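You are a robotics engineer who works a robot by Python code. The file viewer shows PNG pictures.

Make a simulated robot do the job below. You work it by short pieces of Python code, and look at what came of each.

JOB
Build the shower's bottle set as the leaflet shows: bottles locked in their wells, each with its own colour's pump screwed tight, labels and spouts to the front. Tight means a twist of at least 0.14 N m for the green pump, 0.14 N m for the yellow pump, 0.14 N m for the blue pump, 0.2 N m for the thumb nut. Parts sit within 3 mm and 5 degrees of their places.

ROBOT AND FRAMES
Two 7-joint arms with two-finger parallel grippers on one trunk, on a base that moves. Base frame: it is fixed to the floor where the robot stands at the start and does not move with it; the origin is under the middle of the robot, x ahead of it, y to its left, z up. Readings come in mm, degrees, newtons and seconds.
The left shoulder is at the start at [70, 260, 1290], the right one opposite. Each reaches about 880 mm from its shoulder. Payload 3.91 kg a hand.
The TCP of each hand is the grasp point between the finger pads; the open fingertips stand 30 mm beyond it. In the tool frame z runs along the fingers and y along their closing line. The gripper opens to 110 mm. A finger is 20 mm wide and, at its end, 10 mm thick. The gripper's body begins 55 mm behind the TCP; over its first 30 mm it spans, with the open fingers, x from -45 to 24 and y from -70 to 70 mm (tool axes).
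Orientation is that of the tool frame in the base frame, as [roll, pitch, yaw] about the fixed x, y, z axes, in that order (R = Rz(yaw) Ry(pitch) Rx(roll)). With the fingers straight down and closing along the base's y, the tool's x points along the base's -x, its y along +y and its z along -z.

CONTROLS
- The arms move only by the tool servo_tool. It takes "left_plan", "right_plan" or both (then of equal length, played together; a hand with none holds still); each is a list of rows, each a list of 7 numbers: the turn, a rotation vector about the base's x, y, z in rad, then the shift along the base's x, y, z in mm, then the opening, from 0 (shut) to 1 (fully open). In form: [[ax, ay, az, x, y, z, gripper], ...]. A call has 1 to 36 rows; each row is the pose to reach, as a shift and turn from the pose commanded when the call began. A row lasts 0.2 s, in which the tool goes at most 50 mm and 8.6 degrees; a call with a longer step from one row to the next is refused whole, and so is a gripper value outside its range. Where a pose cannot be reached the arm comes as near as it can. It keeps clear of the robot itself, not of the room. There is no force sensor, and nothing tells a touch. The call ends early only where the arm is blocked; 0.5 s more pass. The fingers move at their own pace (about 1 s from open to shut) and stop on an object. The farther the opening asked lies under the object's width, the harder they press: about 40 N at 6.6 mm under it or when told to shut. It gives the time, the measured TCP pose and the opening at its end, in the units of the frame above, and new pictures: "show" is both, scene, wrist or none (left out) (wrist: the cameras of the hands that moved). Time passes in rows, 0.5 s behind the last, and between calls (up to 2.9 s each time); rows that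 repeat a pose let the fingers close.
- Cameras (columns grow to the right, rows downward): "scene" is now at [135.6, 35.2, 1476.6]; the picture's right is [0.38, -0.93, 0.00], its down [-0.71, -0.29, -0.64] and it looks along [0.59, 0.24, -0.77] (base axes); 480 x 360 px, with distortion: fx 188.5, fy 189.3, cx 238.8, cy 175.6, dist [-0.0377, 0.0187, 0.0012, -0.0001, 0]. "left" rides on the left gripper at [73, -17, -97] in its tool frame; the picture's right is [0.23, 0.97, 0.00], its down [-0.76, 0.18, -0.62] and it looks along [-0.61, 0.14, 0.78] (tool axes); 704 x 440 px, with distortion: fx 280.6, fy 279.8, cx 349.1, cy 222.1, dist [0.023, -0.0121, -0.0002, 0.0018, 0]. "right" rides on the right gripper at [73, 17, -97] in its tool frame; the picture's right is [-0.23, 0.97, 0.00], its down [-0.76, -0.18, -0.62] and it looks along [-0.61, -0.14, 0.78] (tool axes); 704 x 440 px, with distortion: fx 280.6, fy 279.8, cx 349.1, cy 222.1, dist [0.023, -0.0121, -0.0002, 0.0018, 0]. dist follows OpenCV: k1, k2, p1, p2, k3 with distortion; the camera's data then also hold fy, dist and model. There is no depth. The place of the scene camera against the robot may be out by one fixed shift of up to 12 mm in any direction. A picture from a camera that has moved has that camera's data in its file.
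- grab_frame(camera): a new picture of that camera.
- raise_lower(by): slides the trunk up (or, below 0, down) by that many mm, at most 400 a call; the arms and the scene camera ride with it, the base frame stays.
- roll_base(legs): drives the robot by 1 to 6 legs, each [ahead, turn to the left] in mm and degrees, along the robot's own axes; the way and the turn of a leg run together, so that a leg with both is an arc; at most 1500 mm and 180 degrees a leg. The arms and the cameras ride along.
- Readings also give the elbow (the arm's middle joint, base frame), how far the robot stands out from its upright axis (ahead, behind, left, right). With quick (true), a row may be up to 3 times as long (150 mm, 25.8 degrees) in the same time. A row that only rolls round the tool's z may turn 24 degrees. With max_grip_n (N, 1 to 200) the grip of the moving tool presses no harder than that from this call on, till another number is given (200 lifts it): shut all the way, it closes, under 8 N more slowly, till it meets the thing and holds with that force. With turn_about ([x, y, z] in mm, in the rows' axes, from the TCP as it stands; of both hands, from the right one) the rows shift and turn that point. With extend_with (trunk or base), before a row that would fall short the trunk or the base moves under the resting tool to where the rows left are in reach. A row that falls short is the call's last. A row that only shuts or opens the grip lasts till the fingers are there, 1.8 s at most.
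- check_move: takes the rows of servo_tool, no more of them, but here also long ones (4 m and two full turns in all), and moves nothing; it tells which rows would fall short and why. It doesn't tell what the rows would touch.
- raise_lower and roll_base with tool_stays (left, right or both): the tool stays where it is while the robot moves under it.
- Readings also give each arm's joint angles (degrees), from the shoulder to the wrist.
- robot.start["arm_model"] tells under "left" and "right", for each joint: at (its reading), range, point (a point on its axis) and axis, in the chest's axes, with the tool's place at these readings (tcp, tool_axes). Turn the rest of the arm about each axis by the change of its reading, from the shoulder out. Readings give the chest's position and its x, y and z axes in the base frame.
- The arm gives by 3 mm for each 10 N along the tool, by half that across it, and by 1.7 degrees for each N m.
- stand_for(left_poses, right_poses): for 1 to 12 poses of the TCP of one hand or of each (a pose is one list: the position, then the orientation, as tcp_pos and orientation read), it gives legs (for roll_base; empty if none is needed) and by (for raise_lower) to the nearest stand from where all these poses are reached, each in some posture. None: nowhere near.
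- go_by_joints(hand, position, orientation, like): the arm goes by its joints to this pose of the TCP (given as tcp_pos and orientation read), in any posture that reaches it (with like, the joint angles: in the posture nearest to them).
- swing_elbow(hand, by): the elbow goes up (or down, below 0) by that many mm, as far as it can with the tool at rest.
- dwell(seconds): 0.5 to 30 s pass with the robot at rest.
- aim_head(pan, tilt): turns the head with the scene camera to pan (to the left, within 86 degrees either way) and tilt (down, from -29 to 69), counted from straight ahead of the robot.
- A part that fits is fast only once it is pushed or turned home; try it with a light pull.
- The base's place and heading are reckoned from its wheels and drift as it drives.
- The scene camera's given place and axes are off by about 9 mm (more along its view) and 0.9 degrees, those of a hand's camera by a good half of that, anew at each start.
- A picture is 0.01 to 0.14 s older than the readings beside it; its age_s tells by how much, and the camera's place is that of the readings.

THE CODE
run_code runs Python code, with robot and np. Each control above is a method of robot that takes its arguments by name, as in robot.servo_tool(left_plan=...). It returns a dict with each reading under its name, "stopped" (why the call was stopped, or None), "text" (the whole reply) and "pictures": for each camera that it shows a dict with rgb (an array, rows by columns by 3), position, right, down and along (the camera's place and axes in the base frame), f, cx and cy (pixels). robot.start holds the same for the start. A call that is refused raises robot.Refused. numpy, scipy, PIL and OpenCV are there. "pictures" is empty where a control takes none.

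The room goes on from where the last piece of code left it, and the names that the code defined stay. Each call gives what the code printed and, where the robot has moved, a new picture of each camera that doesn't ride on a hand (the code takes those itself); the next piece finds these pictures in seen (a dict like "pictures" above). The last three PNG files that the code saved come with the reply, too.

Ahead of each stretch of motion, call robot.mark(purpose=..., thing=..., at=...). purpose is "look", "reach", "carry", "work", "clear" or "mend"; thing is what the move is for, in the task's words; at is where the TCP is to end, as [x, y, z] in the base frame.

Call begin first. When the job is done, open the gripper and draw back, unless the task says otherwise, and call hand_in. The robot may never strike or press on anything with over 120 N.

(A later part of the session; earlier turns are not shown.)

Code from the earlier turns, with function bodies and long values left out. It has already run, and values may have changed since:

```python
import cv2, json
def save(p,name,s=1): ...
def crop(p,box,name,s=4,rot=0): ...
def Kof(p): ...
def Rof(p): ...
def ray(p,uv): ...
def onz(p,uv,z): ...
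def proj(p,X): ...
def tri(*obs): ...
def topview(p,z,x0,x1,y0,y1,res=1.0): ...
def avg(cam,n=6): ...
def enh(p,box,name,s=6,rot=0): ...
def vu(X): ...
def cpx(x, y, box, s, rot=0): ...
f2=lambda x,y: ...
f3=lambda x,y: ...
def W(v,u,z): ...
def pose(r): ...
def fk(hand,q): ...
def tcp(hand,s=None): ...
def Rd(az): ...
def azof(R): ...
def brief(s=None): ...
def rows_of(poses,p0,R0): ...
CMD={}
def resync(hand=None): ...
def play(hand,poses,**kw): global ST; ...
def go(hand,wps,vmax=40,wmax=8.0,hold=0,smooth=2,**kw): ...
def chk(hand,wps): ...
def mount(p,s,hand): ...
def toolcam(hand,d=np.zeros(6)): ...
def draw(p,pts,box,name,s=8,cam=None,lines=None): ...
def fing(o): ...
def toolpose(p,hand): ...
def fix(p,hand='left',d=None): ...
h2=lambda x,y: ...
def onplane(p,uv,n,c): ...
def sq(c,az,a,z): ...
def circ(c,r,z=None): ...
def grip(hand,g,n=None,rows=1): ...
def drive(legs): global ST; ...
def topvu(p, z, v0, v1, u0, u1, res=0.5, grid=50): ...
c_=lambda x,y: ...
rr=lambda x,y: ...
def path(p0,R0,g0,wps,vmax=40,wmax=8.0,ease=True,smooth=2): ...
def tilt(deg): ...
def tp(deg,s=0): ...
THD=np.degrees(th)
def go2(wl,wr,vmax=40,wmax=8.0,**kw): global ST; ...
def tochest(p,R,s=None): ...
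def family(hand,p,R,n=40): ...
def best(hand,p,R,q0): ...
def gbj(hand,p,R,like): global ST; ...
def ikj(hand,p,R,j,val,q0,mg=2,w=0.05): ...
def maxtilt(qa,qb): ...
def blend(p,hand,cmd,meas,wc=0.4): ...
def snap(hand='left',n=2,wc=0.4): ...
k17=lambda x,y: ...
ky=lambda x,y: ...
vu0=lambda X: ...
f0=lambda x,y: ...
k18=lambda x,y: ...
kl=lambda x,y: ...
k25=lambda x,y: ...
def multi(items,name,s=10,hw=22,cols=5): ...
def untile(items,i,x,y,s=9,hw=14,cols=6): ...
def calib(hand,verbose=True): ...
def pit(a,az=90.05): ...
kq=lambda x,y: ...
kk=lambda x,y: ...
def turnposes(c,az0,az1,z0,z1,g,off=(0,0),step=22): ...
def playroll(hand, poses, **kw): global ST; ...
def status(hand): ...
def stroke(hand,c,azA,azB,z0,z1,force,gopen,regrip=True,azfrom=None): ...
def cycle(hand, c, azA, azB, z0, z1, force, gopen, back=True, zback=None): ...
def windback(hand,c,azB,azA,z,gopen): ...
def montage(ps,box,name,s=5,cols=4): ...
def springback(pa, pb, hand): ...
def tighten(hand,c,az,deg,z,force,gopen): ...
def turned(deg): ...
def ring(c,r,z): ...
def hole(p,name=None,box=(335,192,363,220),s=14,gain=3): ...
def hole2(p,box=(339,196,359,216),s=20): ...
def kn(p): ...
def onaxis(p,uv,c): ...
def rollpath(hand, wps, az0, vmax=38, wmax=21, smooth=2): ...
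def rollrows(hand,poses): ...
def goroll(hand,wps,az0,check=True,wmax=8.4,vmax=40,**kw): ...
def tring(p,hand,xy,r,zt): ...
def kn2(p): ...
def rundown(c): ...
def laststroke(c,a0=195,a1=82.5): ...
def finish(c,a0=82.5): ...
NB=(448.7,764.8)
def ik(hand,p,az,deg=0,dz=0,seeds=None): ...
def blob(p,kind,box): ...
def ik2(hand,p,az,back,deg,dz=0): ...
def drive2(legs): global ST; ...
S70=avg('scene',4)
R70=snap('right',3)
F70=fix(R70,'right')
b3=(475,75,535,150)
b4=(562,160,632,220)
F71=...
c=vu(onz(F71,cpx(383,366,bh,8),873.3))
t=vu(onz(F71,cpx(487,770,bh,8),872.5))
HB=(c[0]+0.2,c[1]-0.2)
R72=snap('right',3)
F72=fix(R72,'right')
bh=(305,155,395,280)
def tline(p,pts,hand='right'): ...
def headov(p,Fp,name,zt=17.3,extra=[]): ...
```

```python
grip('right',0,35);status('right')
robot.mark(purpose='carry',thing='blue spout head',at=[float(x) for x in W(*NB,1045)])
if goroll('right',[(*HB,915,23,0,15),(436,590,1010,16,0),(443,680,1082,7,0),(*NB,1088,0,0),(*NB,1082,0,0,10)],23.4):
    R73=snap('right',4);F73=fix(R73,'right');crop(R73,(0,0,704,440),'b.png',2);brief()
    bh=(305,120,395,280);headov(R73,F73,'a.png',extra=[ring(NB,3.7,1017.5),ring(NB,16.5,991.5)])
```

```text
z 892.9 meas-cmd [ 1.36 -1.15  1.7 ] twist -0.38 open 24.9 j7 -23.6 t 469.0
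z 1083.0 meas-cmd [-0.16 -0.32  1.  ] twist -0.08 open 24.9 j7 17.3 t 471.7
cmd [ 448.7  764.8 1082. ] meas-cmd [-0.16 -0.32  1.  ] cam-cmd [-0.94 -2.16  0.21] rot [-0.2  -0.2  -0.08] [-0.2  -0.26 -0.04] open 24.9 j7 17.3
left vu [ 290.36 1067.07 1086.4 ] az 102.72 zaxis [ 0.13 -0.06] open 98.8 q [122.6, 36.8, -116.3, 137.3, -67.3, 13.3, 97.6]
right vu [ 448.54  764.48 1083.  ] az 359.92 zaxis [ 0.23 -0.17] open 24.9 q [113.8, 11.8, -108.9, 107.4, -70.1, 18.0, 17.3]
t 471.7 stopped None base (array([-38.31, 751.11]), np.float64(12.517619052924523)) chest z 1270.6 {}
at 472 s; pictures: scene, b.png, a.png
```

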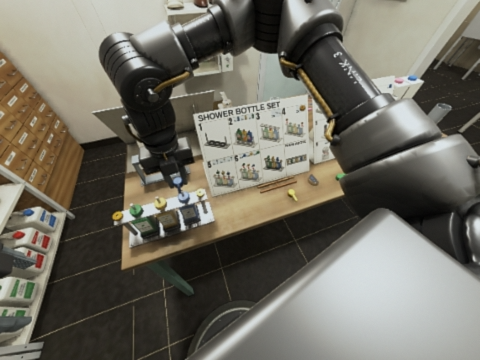

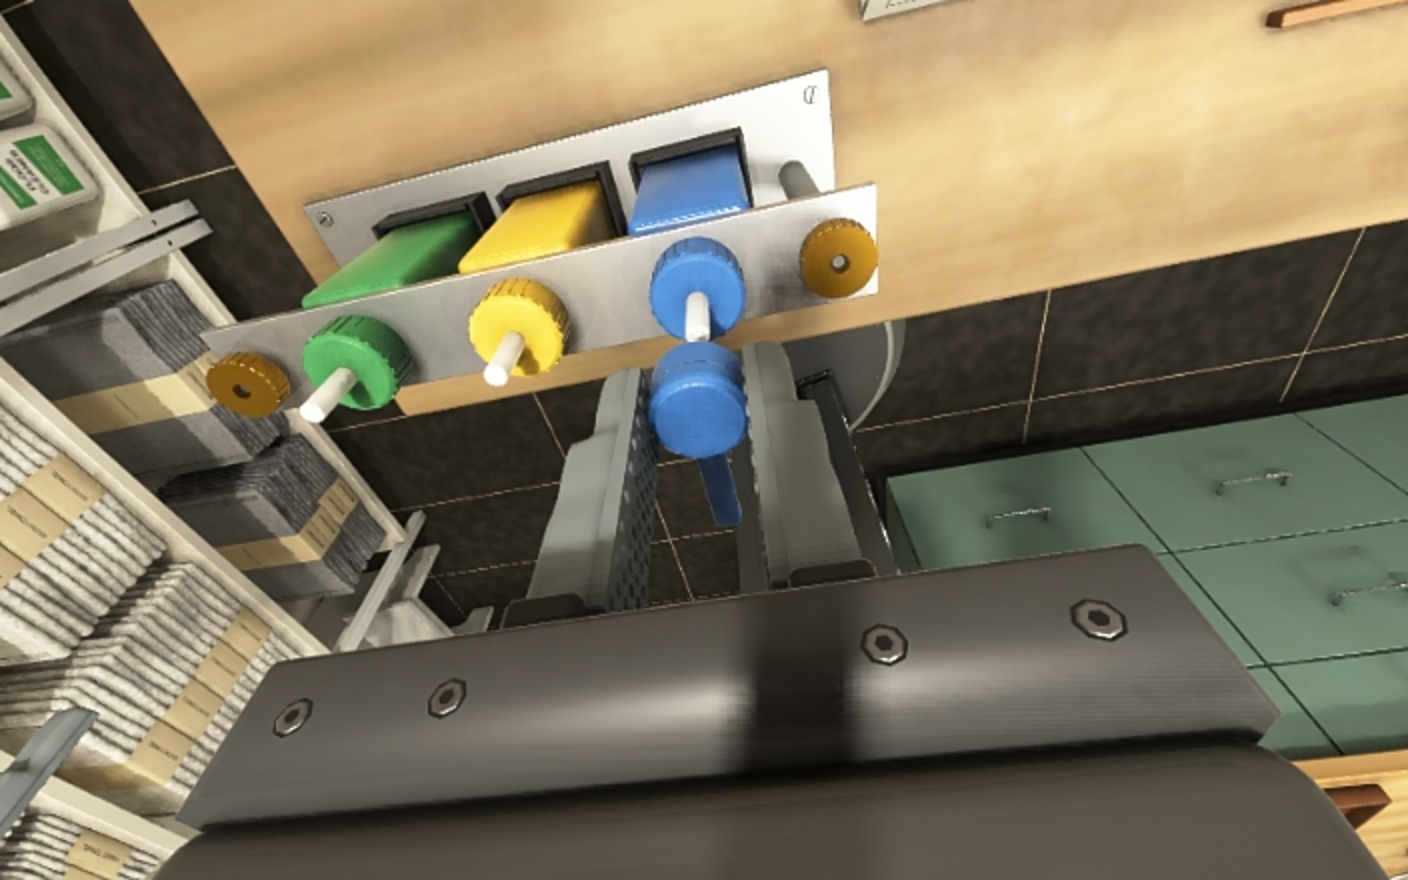

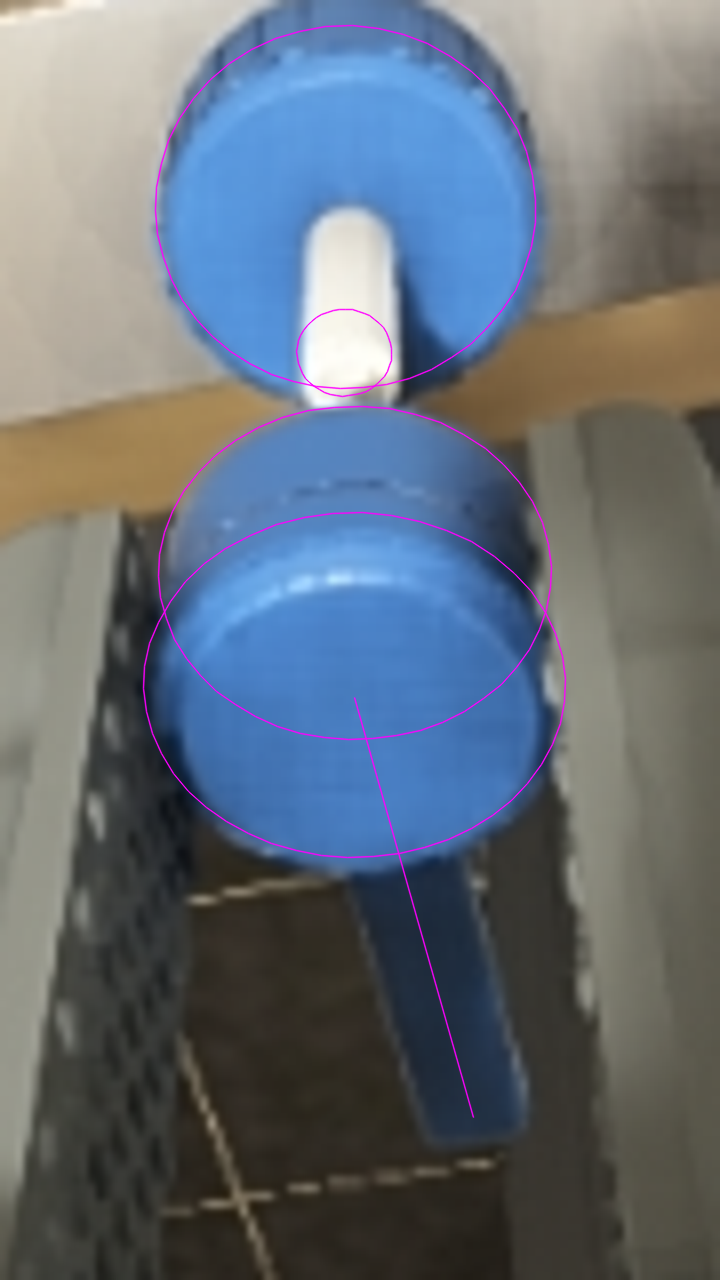

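```python
t_,R_=toolpose(R73,'right');print('tcp',vu(t_))
bs2=(140,130,300,220);crop(R73,bs2,'a.png',9)
for z in (991,992,993): print('collar',z,vu(onz(F73,cpx(351,231,bh,8),z)))
a=vu(onz(F73,h2(839,263),989.5));b=vu(onz(F73,h2(243,390),989.5));print('nuts',a,b,np.linalg.norm(a-b),np.degrees(np.arctan2(*(b-a)[1::-1])))
a=vu(onz(F73,h2(875,184),974.5));b=vu(onz(F73,h2(202,335),974.5));print('bar edge',a,b,np.degrees(np.arctan2(*(b-a)[1::-1])))
a=vu(onz(F73,h2(828,70),863));b=vu(onz(F73,h2(305,206),863));print('base edge',a,b,np.degrees(np.arctan2(*(b-a)[1::-1])))
crop(R73,(325,130,375,180),'b.png',16)
```

```text
tcp [ 448.37  764.06 1082.36]
collar 991 [447.08 764.66 991.  ]
collar 992 [447.5  764.56 992.  ]
collar 993 [447.93 764.46 993.  ]
nuts [447.61 715.5  989.5 ] [449.19 948.03 989.5 ] 232.53613419230024 89.6116168432581
bar edge [465.64 699.46 974.5 ] [468.93 961.53 974.5 ] 89.28004969551537
base edge [487.51 693.59 863.  ] [489.65 969.32 863.  ] 89.55552179480978
at 472 s; pictures: a.png, b.png
```

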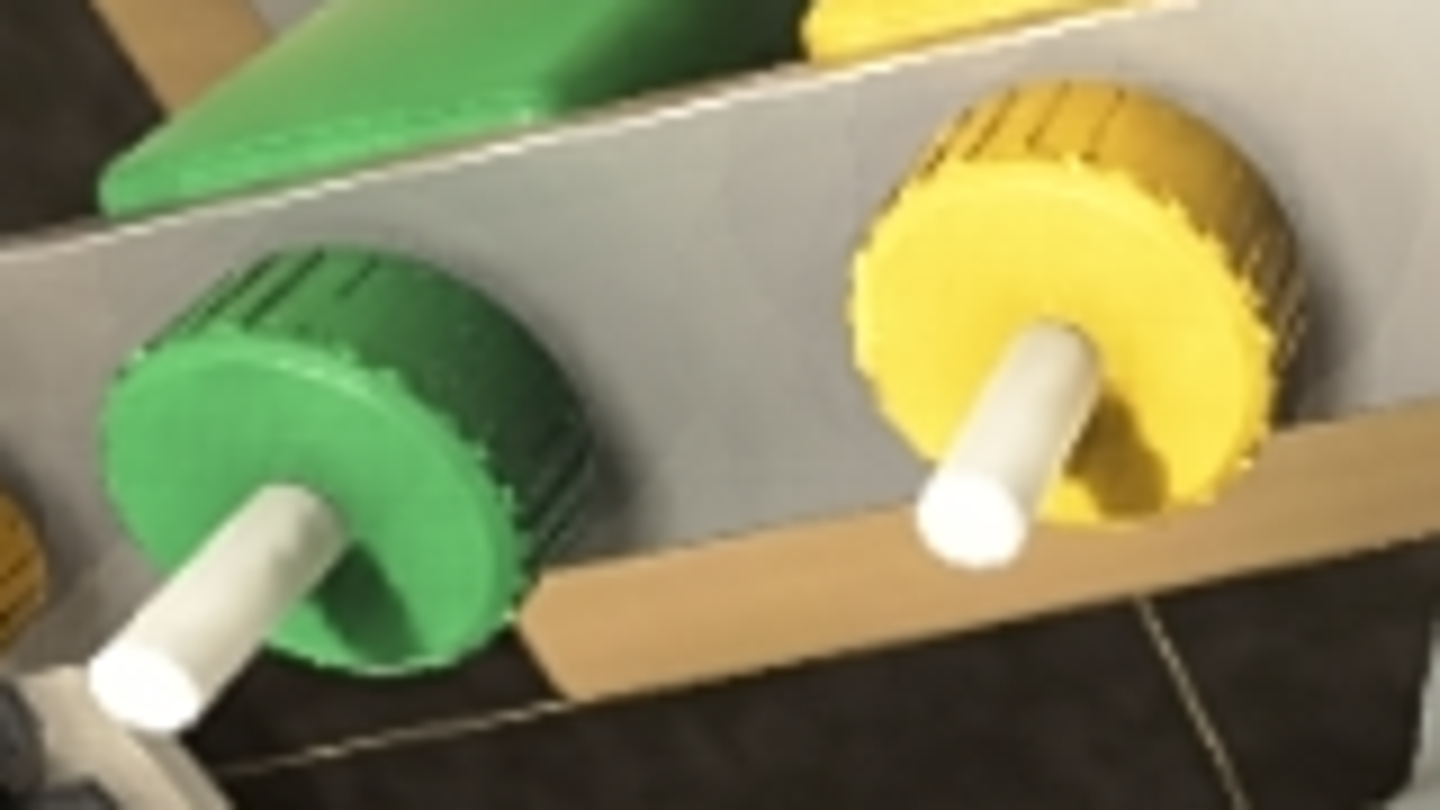

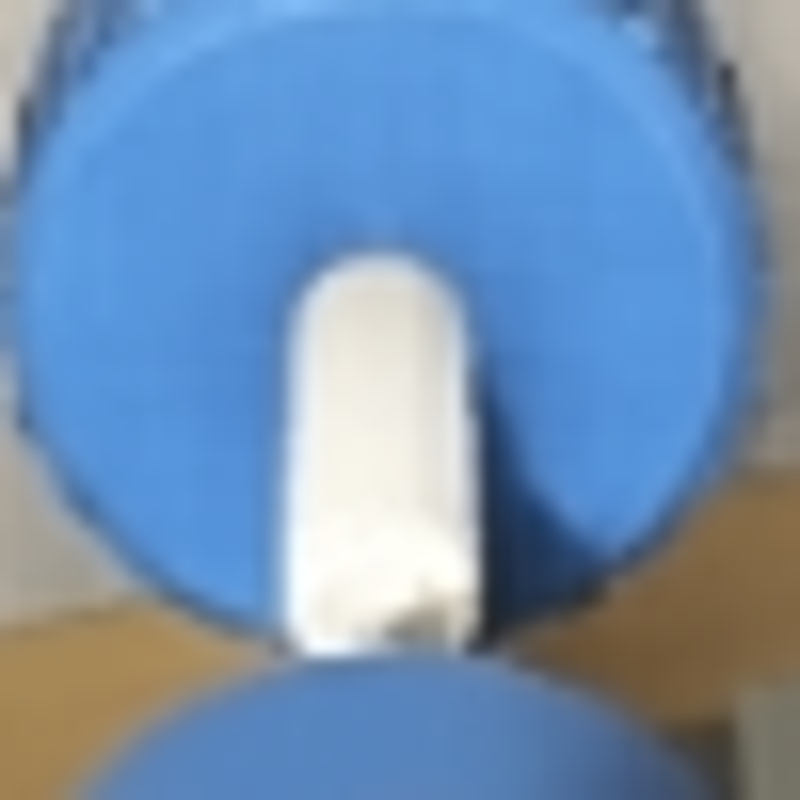

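```python
for dz in (-1,0):
    print('blue',vu(onz(F73,(348.1,150.4),992+dz)),vu(onz(F73,(348.3,167.75),1018.3+dz)))
    print('yellow',vu(onz(F73,cpx(1053,368,bs2,9),992+dz)),vu(onz(F73,cpx(972,519,bs2,9),1018.3+dz)))
    print('green',vu(onz(F73,cpx(297,527,bs2,9),992+dz)),vu(onz(F73,cpx(143,690,bs2,9),1018.3+dz)))
bh=(305,120,395,280)
for zt in (16,17,18): 
    c=R_.T@(onz(F73,cpx(360,716,bh,8),t_[2]-zt)-t_);t=R_.T@(onz(F73,cpx(478,1143,bh,8),t_[2]-zt-1.5)-t_);print(c.round(2),np.degrees(np.arctan2(*(t-c)[1::-1]))%360)
```

```text
blue [445.66 765.19 991.  ] [ 445.69  764.97 1017.3 ]
yellow [445.65 834.6  991.  ] [ 446.87  833.13 1017.3 ]
green [446.02 903.86 991.  ] [ 447.01  901.9  1017.3 ]
blue [446.09 765.08 992.  ] [ 446.2   764.85 1018.3 ]
yellow [446.08 834.12 992.  ] [ 447.37  832.58 1018.3 ]
green [446.45 903.02 992.  ] [ 447.5   900.92 1018.3 ]
[ 0.15  0.42 16.  ] 180.66620561123628
[-0.55  0.26 17.  ] 180.66329382112542
[-1.25  0.1  18.  ] 180.6604315230782
at 472 s; pictures: none, as the robot has not moved
```

```python
SB=(447.2,765.8);AZH=-0.8
goroll('right',[(*SB,1060,AZH,0,14),(*SB,1046,AZH,0,4)],0,check=False)
R74=snap('right',3);F74=fix(R74,'right')
headov(R74,F74,'a.png',extra=[tring(R74,'right',(-.4,.3),16.5,toolpose(R74,'right')[0][2]-990),tring(R74,'right',(-.4,.3),16.5,toolpose(R74,'right')[0][2]-976)])
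S74=avg('scene',3);crop(S74,(155,165,215,225),'b.png',12)
```

```text
z 1048.7 meas-cmd [-0.68  0.09  2.7 ] twist -0.28 open 24.9 j7 18.7 t 473.6
cmd [ 447.2  765.8 1046. ] meas-cmd [-0.68  0.09  2.7 ] cam-cmd [ 1.34 -0.91  2.37] rot [-0.2  -0.3  -0.28] [-0.25 -0.44 -0.38] open 24.9 j7 18.7
at 474 s; pictures: scene, a.png, b.png
```

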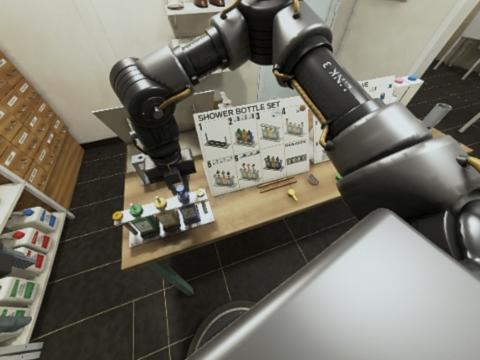

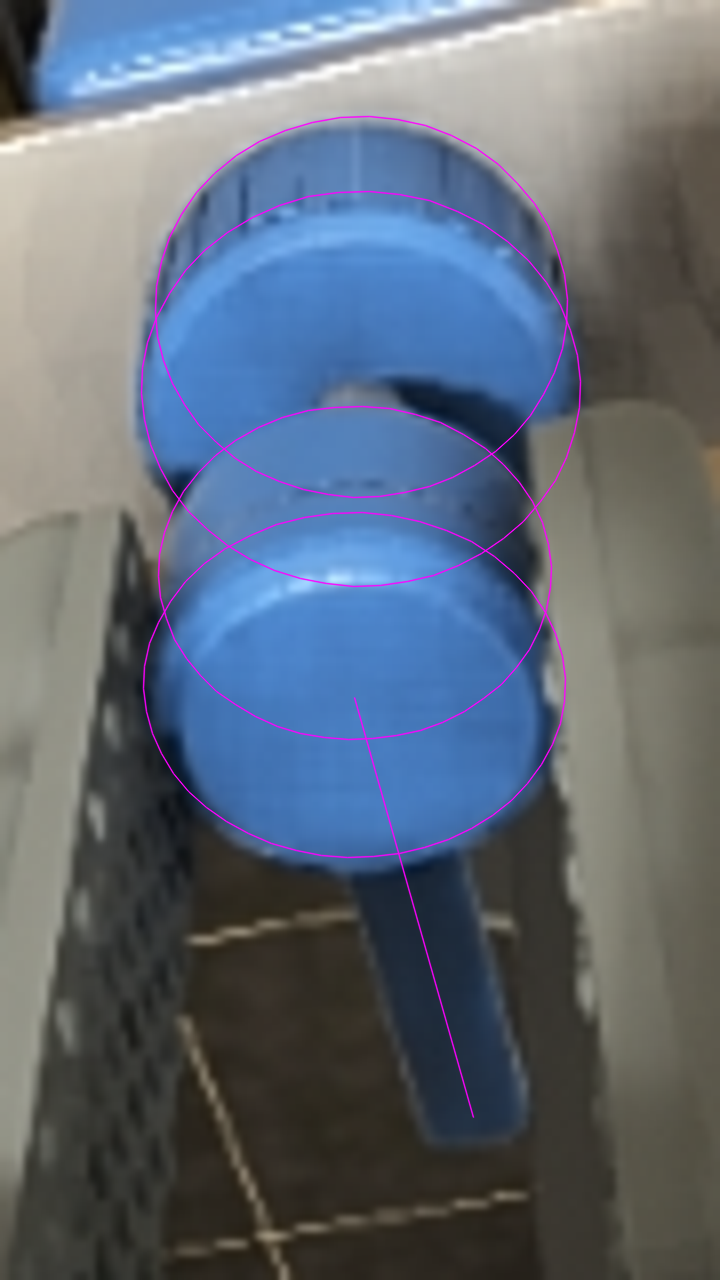

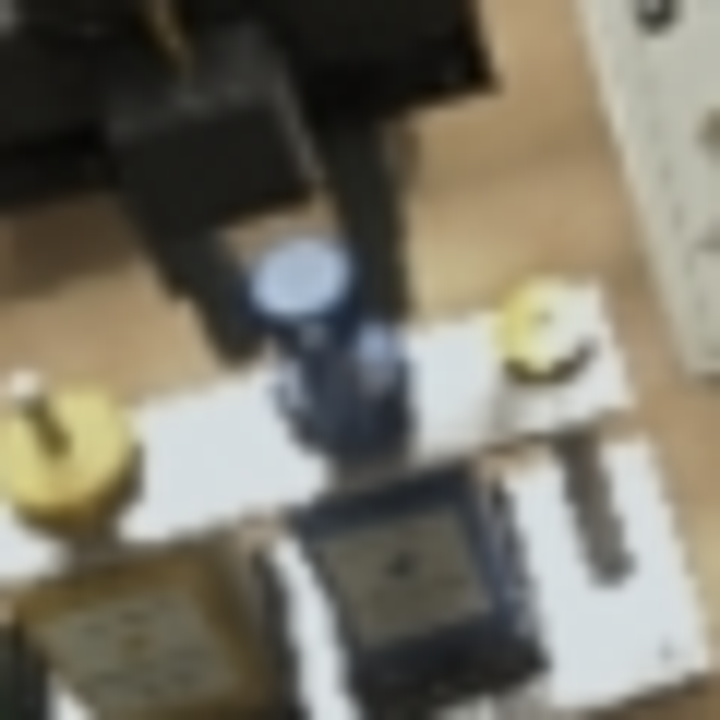

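```python
robot.mark(purpose='work',thing='blue spout head',at=[float(x) for x in W(*SB,1041)])
SB=(446.9,765.8)
goroll('right',[(*SB,1039,AZH,0,2.5)],AZH,check=False)
R75=snap('right',3);F75=fix(R75,'right')
headov(R75,F75,'a.png',extra=[tring(R75,'right',(-.4,.3),16.5,toolpose(R75,'right')[0][2]-990),tring(R75,'right',(-.4,.3),16.5,toolpose(R75,'right')[0][2]-976)])
```

```text
z 1044.5 meas-cmd [-0.   -0.78  5.5 ] twist -0.28 open 24.9 j7 18.6 t 474.7
cmd [ 446.9  765.8 1039. ] meas-cmd [-0.   -0.78  5.5 ] cam-cmd [1.37 0.71 4.49] rot [-0.21 -0.4  -0.28] [-0.23 -0.51 -0.31] open 24.9 j7 18.6
at 475 s; pictures: scene, a.png
```

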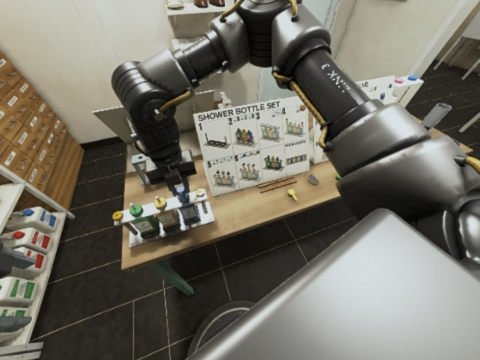

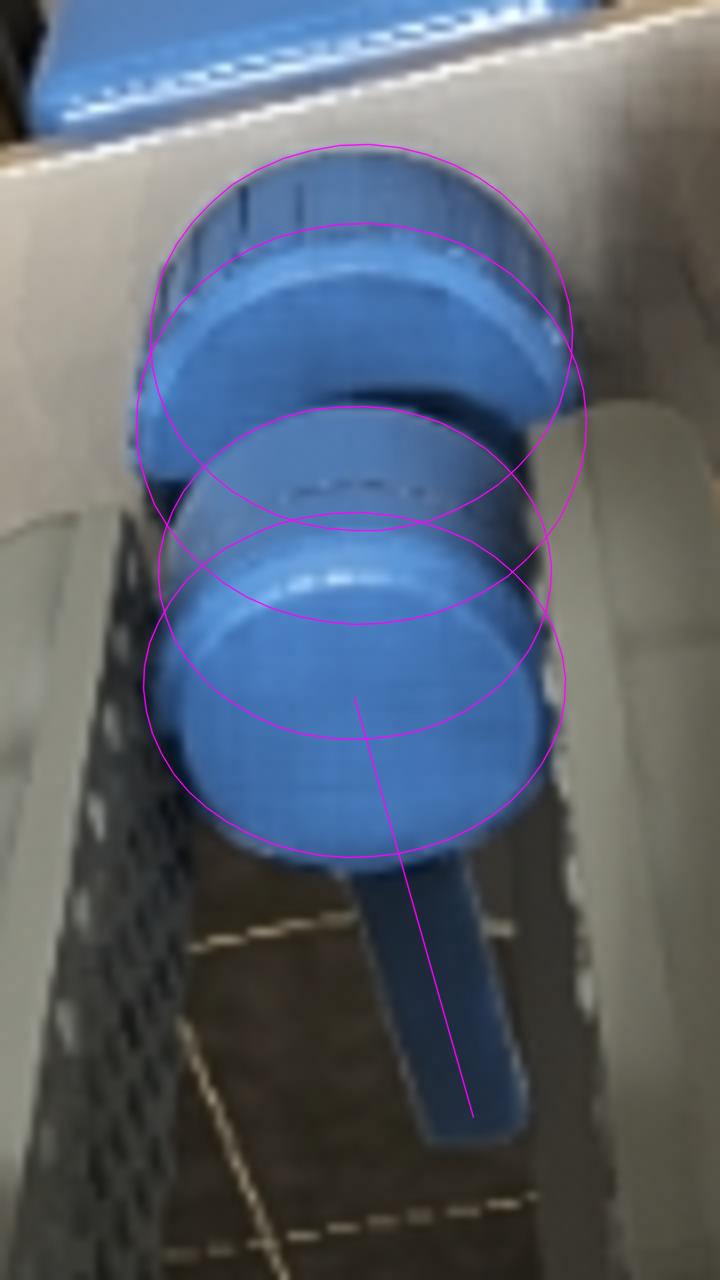

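```python
goroll('right',[(*SB,1032,AZH,0,2.5)],AZH,check=False)
R76=snap('right',3);F76=fix(R76,'right')
headov(R76,F76,'a.png',extra=[tring(R76,'right',(-.4,.3),16.5,toolpose(R76,'right')[0][2]-990),tring(R76,'right',(-.4,.3),16.5,toolpose(R76,'right')[0][2]-976)])
```

```text
z 1043.9 meas-cmd [ 0.3   0.59 11.9 ] twist -0.38 open 24.9 j7 18.5 t 475.7
cmd [ 446.9  765.8 1032. ] meas-cmd [ 0.3   0.59 11.9 ] cam-cmd [ 0.21 -0.25 11.59] rot [-0.11 -0.6  -0.38] [-0.02 -0.64 -0.39] open 24.9 j7 18.5
at 476 s; pictures: scene, a.png
```

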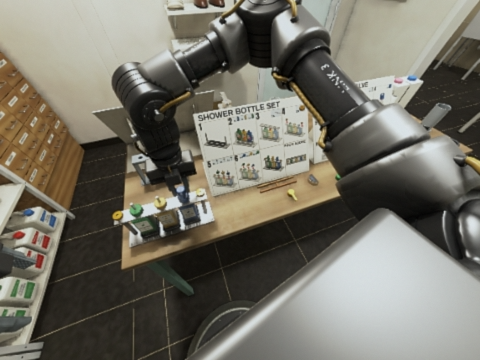

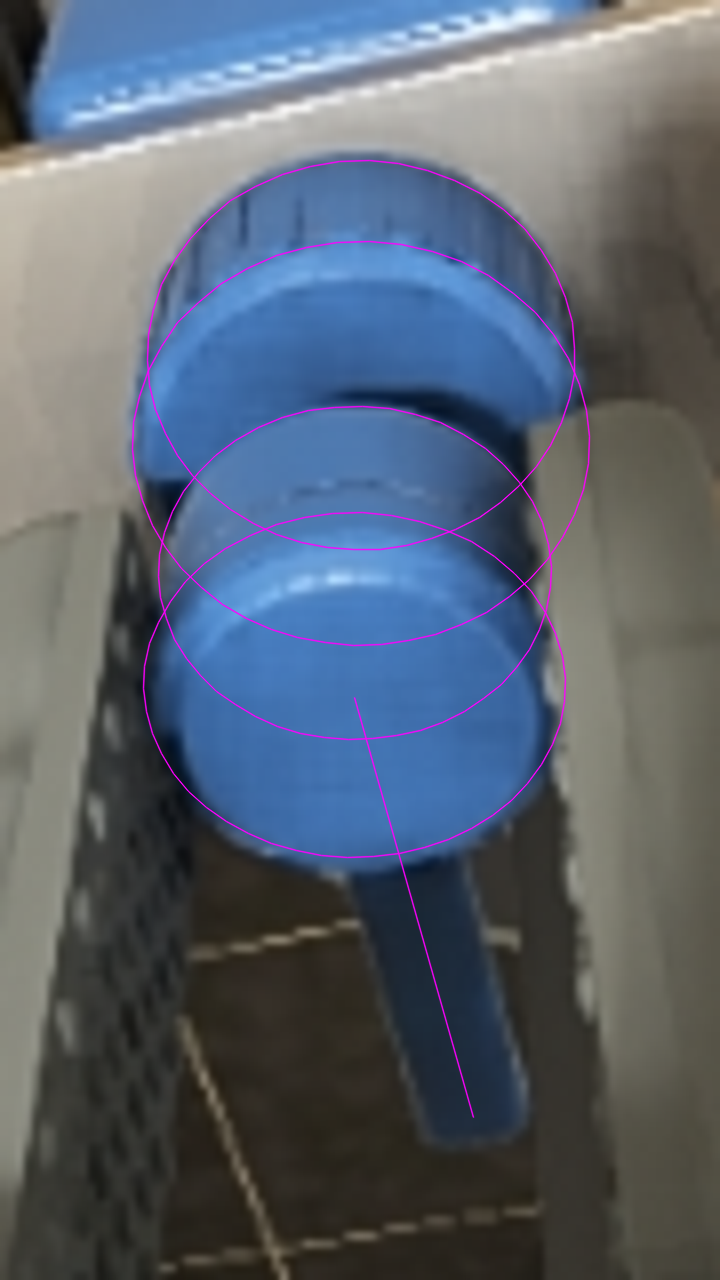

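```python
goroll('right',[(*SB,1045.2,AZH,0,5)],AZH,check=False)
R77=snap('right',3);F77=fix(R77,'right')
def shift(pa,pb,box):
    g=[cv2.cvtColor(p['rgb'],cv2.COLOR_RGB2GRAY)[box[1]:box[3],box[0]:box[2]].astype(np.float32) for p in (pa,pb)]
    M=np.eye(2,3,dtype=np.float32);cc,M=cv2.findTransformECC(g[0],g[1],M,cv2.MOTION_TRANSLATION,(3,100,1e-5),None,1);return M[:,2].round(2),round(cc,2)
for p in (R74,R75,R77): print('collar',shift(R76,p,(318,132,382,165)),'head',shift(R76,p,(328,168,372,230)))
headov(R77,F77,'a.png')
```

```text
z 1045.6 meas-cmd [ 0.06 -0.38  0.4 ] twist -0.28 open 24.9 j7 18.7 t 476.8
cmd [ 446.9  765.8 1045.2] meas-cmd [ 0.06 -0.38  0.4 ] cam-cmd [ 1.08 -0.83 -0.39] rot [-0.3  -0.1  -0.28] [-0.2  -0.18 -0.22] open 24.9 j7 18.7
collar (array([-0.04, -3.58], dtype=float32), 0.97) head (array([ 0.12, -0.22], dtype=float32), 0.97)
collar (array([-0.15, -0.35], dtype=float32), 0.95) head (array([ 0.  , -0.07], dtype=float32), 0.99)
collar (array([-0.22, -0.28], dtype=float32), 0.95) head (array([-0.09,  0.39], dtype=float32), 0.98)
at 477 s; pictures: scene, a.png
```

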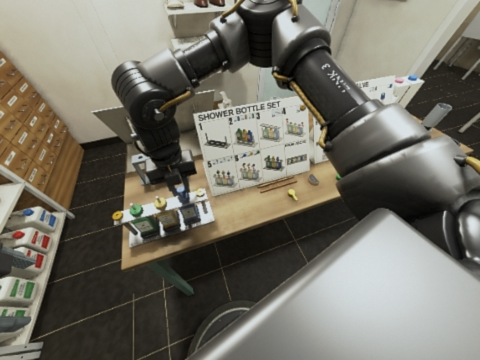

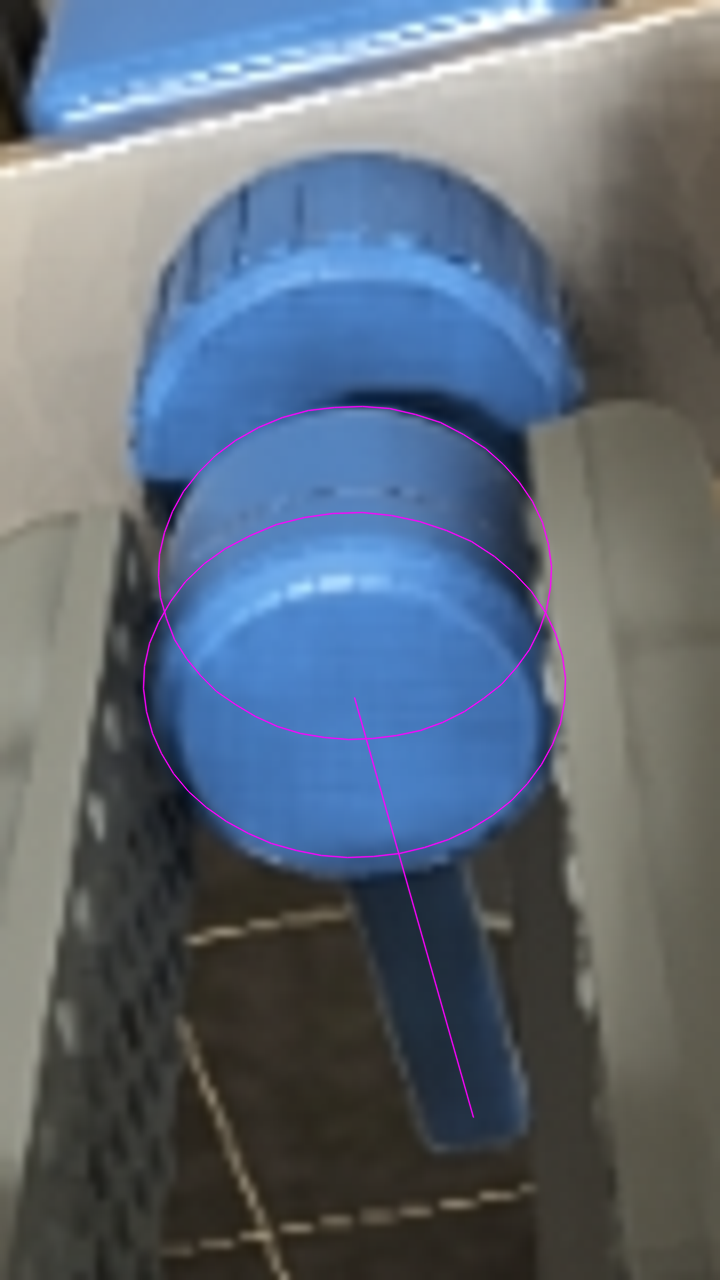

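```python
goroll('right',[(*SB,1047.3,AZH,0,3)],AZH,check=False)
R78=snap('right',3);F78=fix(R78,'right')
for p in (R74,R75,R77,R78): print('bar',shift(R76,p,(380,105,450,150)),'collar',shift(R76,p,(326,138,374,165)),'head',shift(R76,p,(328,168,372,230)))
headov(R78,F78,'a.png')
```

```text
z 1045.9 meas-cmd [-0.06 -0.46 -1.4 ] twist -0.28 open 24.9 j7 18.7 t 477.2
cmd [ 446.9  765.8 1047.3] meas-cmd [-0.06 -0.46 -1.4 ] cam-cmd [ 0.93 -0.96 -2.18] rot [-0.3  -0.1  -0.28] [-0.22 -0.16 -0.2 ] open 24.9 j7 18.7
bar (array([-1.77, -3.23], dtype=float32), 0.98) collar (array([-0.1 , -3.64], dtype=float32), 0.9) head (array([ 0.12, -0.22], dtype=float32), 0.97)
bar (array([-0.36, -0.23], dtype=float32), 0.99) collar (array([-0.1 , -0.34], dtype=float32), 0.88) head (array([ 0.  , -0.07], dtype=float32), 0.99)
bar (array([-0.28, -0.43], dtype=float32), 0.97) collar (array([-0.04, -0.14], dtype=float32), 0.97) head (array([-0.09,  0.39], dtype=float32), 0.98)
bar (array([-0.81, -1.16], dtype=float32), 0.99) collar (array([-0.36, -0.26], dtype=float32), 0.86) head (array([-0.05,  0.39], dtype=float32), 0.98)
at 477 s; pictures: scene, a.png
```

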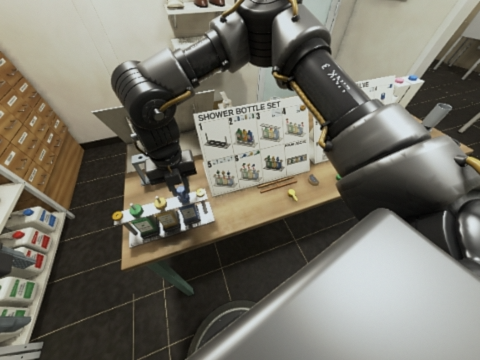

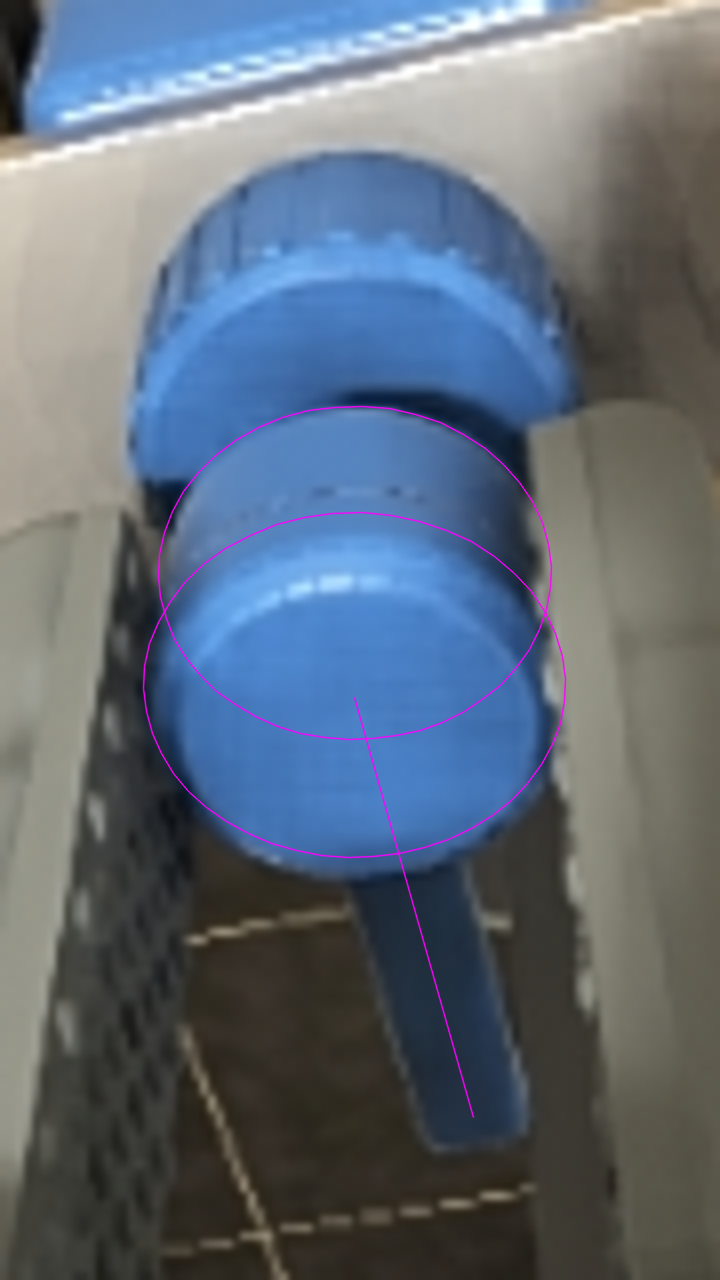

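```python
robot.mark(purpose='clear',thing='blue spout head',at=[float(x) for x in W(*SB,1075)])
playroll('right',[(W(*SB,1043.6),Rd(THD+AZH),0),(W(*SB,1043.6),Rd(THD+AZH),.38)]);status('right')
R79=snap('right',2)
HY=(414.8,392.0)
robot.mark(purpose='reach',thing='yellow spout head',at=[float(x) for x in W(*HY,891)])
if goroll('right',[(*SB,1072,AZH,.38,18),(444,735,1082,AZH,.38),(432,620,1060,-1,.38),(416,410,965,-3,.38),(*HY,945,-3.5,.38,25),(*HY,928,-3.5,.38,15)],AZH):
    R80=snap('right',3);F80=fix(R80,'right');bh=(305,125,395,260)
    draw(F80,[],bh,'a.png',8,lines=[ring(HY,13,873),ring(HY,13,859),[W(*HY,873.5),W(HY[0]+38*np.cos(np.radians(176.5)),HY[1]+38*np.sin(np.radians(176.5)),873.5)]]);brief()
    crop(R80,(0,0,704,440),'b.png',2)
    S80=avg('scene',4);crop(S80,(105,175,225,255),'c.png',10)
```

```text
z 1044.9 meas-cmd [-0.61  1.24  1.3 ] twist -0.28 open 41.9 j7 18.7 t 478.1
cmd [ 446.9  765.8 1043.6] meas-cmd [-0.61  1.24  1.3 ] cam-cmd [-0.27  0.99  0.35] rot [-0.3  -0.1  -0.28] [-0.25 -0.06 -0.22] open 41.9 j7 18.7
z 929.0 meas-cmd [-0.63  0.01  1.  ] twist -0.18 open 41.9 j7 -23.0 t 481.6
cmd [414.8 392.  928. ] meas-cmd [-0.63  0.01  1.  ] cam-cmd [2.27 0.23 0.42] rot [-0.4   0.03 -0.18] [-0.34 -0.04 -0.3 ] open 41.9 j7 -23.0
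left vu [ 290.64 1067.64 1085.8 ] az 102.72 zaxis [ 0.04 -0.09] open 98.8 q [122.2, 36.7, -116.4, 137.3, -67.2, 12.8, 97.6]
right vu [414.17 392.01 929.  ] az 356.32 zaxis [ 0.03 -0.4 ] open 41.9 q [102.2, 69.2, -125.3, 123.1, -67.7, -9.3, -23.0]
t 481.6 stopped None base (array([-38.31, 751.11]), np.float64(12.517619052924523)) chest z 1273.1 {}
at 482 s; pictures: scene, a.png, b.png, c.png
```

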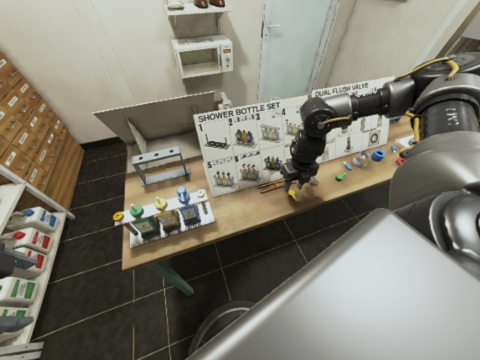

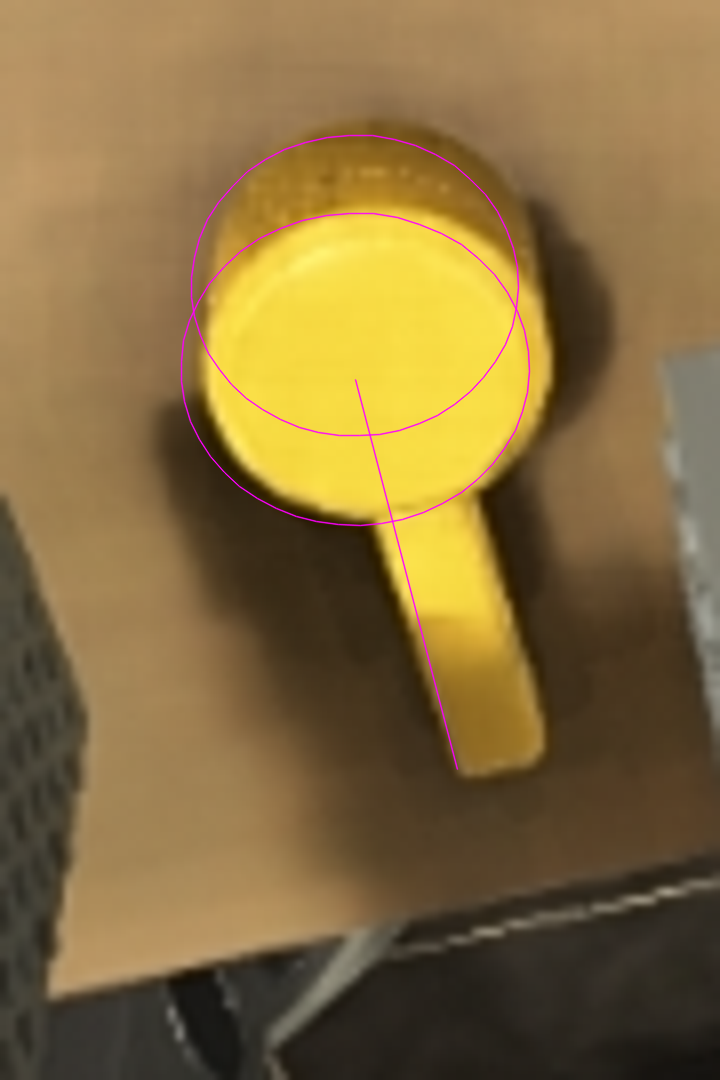

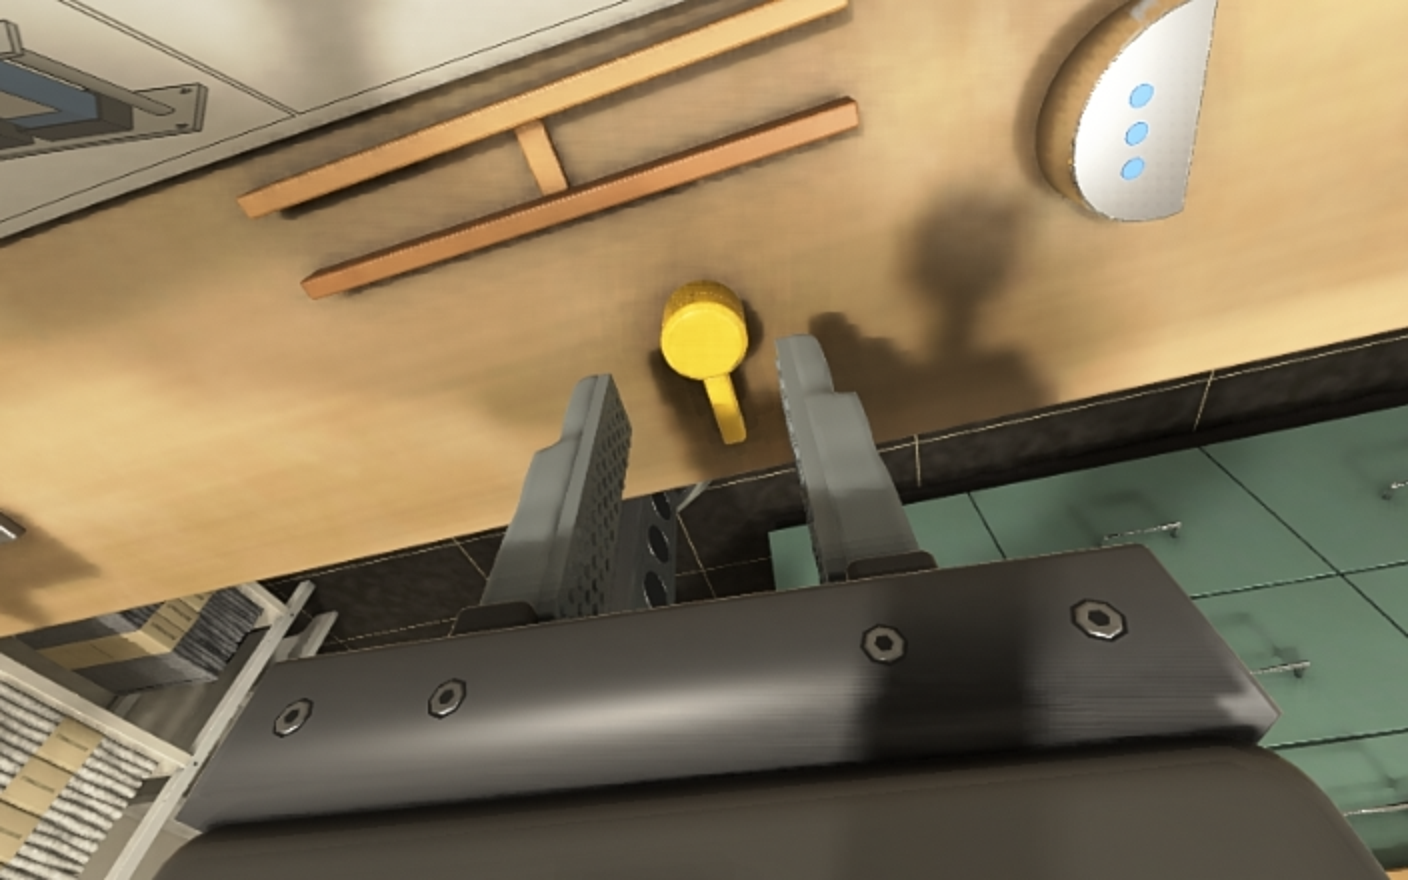

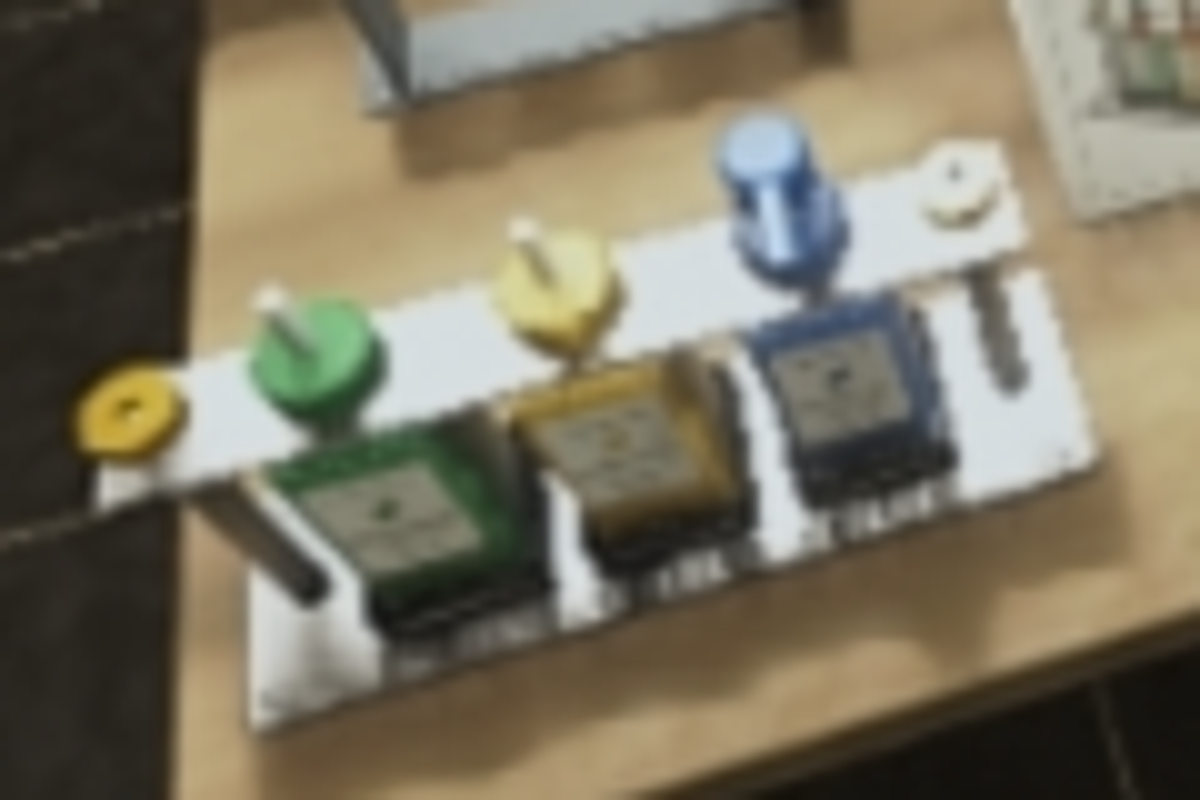

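```python
c=vu(onz(F80,cpx(378,364,bh,8),873.3));t=vu(onz(F80,cpx(503,768,bh,8),872.5));azs=np.degrees(np.arctan2(*(t-c)[1::-1]))%360;print(c,azs)
HY=(c[0]-0.4,c[1]+0.2);AY=azs-180+0.3
goroll('right',[(*HY,891.2,AY,.38,16)],-3.5,check=False)
R81=snap('right',3);F81=fix(R81,'right');bh=(305,155,395,280)
headov(R81,F81,'a.png')
```

```text
[415.42 390.01 873.3 ] 178.99974169781797
z 892.9 meas-cmd [ 0.11 -0.56  1.7 ] twist -0.38 open 41.9 j7 -28.4 t 482.9
cmd [415.02 390.21 891.2 ] meas-cmd [ 0.11 -0.56  1.7 ] cam-cmd [ 1.02 -1.01 -0.25] rot [-0.5   0.11 -0.38] [-0.31 -0.04 -0.24] open 41.9 j7 -28.4
at 483 s; pictures: scene, a.png
```

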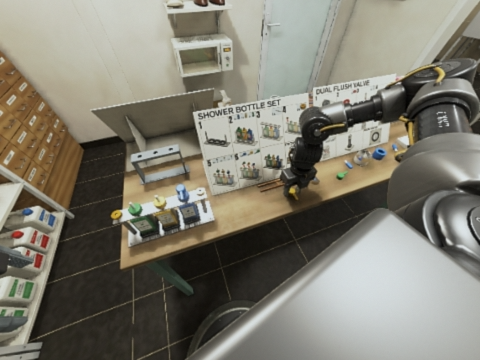

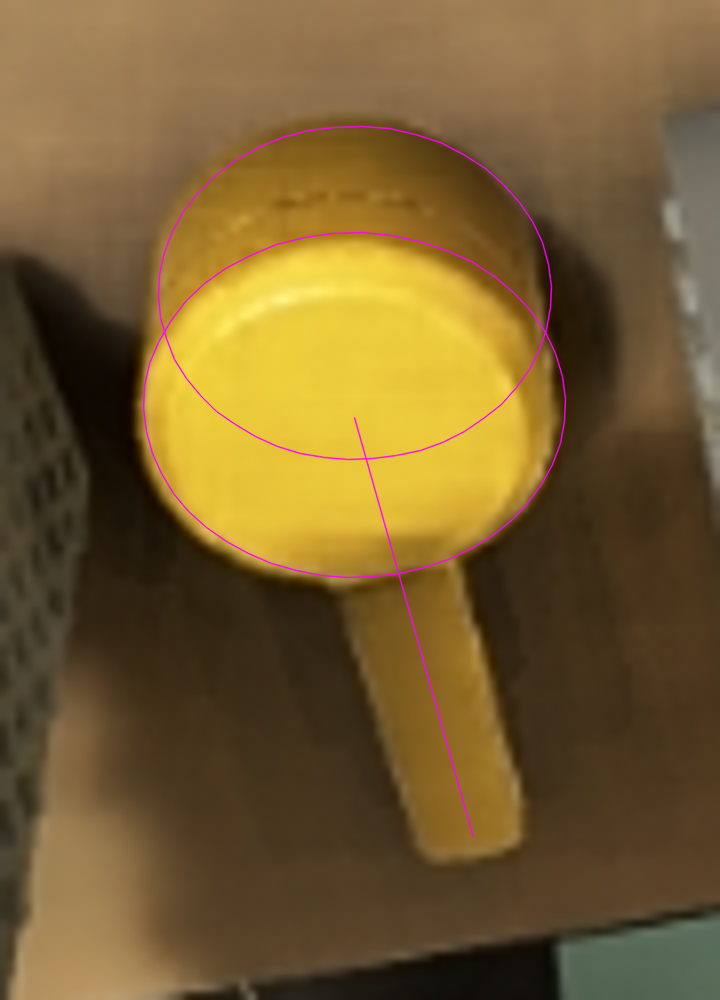

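```python
grip('right',0,35);status('right')
SY=(447.5,834.4)
robot.mark(purpose='carry',thing='yellow spout head',at=[float(x) for x in W(*SY,1044)])
if goroll('right',[(*HY,915,AY,0,15),(420,450,995,AY,0),(438,680,1088,AZH,0),(*SY,1090,AZH,0),(*SY,1084,AZH,0,10)],AY):
    R82=snap('right',4);F82=fix(R82,'right');crop(R82,(0,0,704,440),'b.png',2);brief()
    bh=(305,120,395,280);headov(R82,F82,'a.png',extra=[ring(SY,3.7,1018.3),ring(SY,3.7,992)])
```

```text
z 892.7 meas-cmd [ 0.31 -0.59  1.5 ] twist -0.28 open 24.8 j7 -28.5 t 483.9
z 1084.5 meas-cmd [ 0.9  -0.86  0.5 ] twist -0.08 open 24.8 j7 17.2 t 487.6
cmd [ 447.5  834.4 1084. ] meas-cmd [ 0.9  -0.86  0.5 ] cam-cmd [ 1.41 -0.95  0.43] rot [-0.1  -0.1  -0.08] [-0.08 -0.12 -0.06] open 24.8 j7 17.2
left vu [ 290.16 1066.39 1085.7 ] az 102.72 zaxis [ 0.04 -0.09] open 98.8 q [123.6, 36.9, -115.9, 137.2, -67.5, 14.6, 97.6]
right vu [ 448.4   833.54 1084.5 ] az 359.12 zaxis [ 0.11 -0.09] open 24.8 q [114.0, 1.5, -108.5, 95.5, -70.2, 22.2, 17.2]
t 487.6 stopped None base (array([-38.31, 751.11]), np.float64(12.517619052924523)) chest z 1262.4 {}
at 488 s; pictures: scene, b.png, a.png
```

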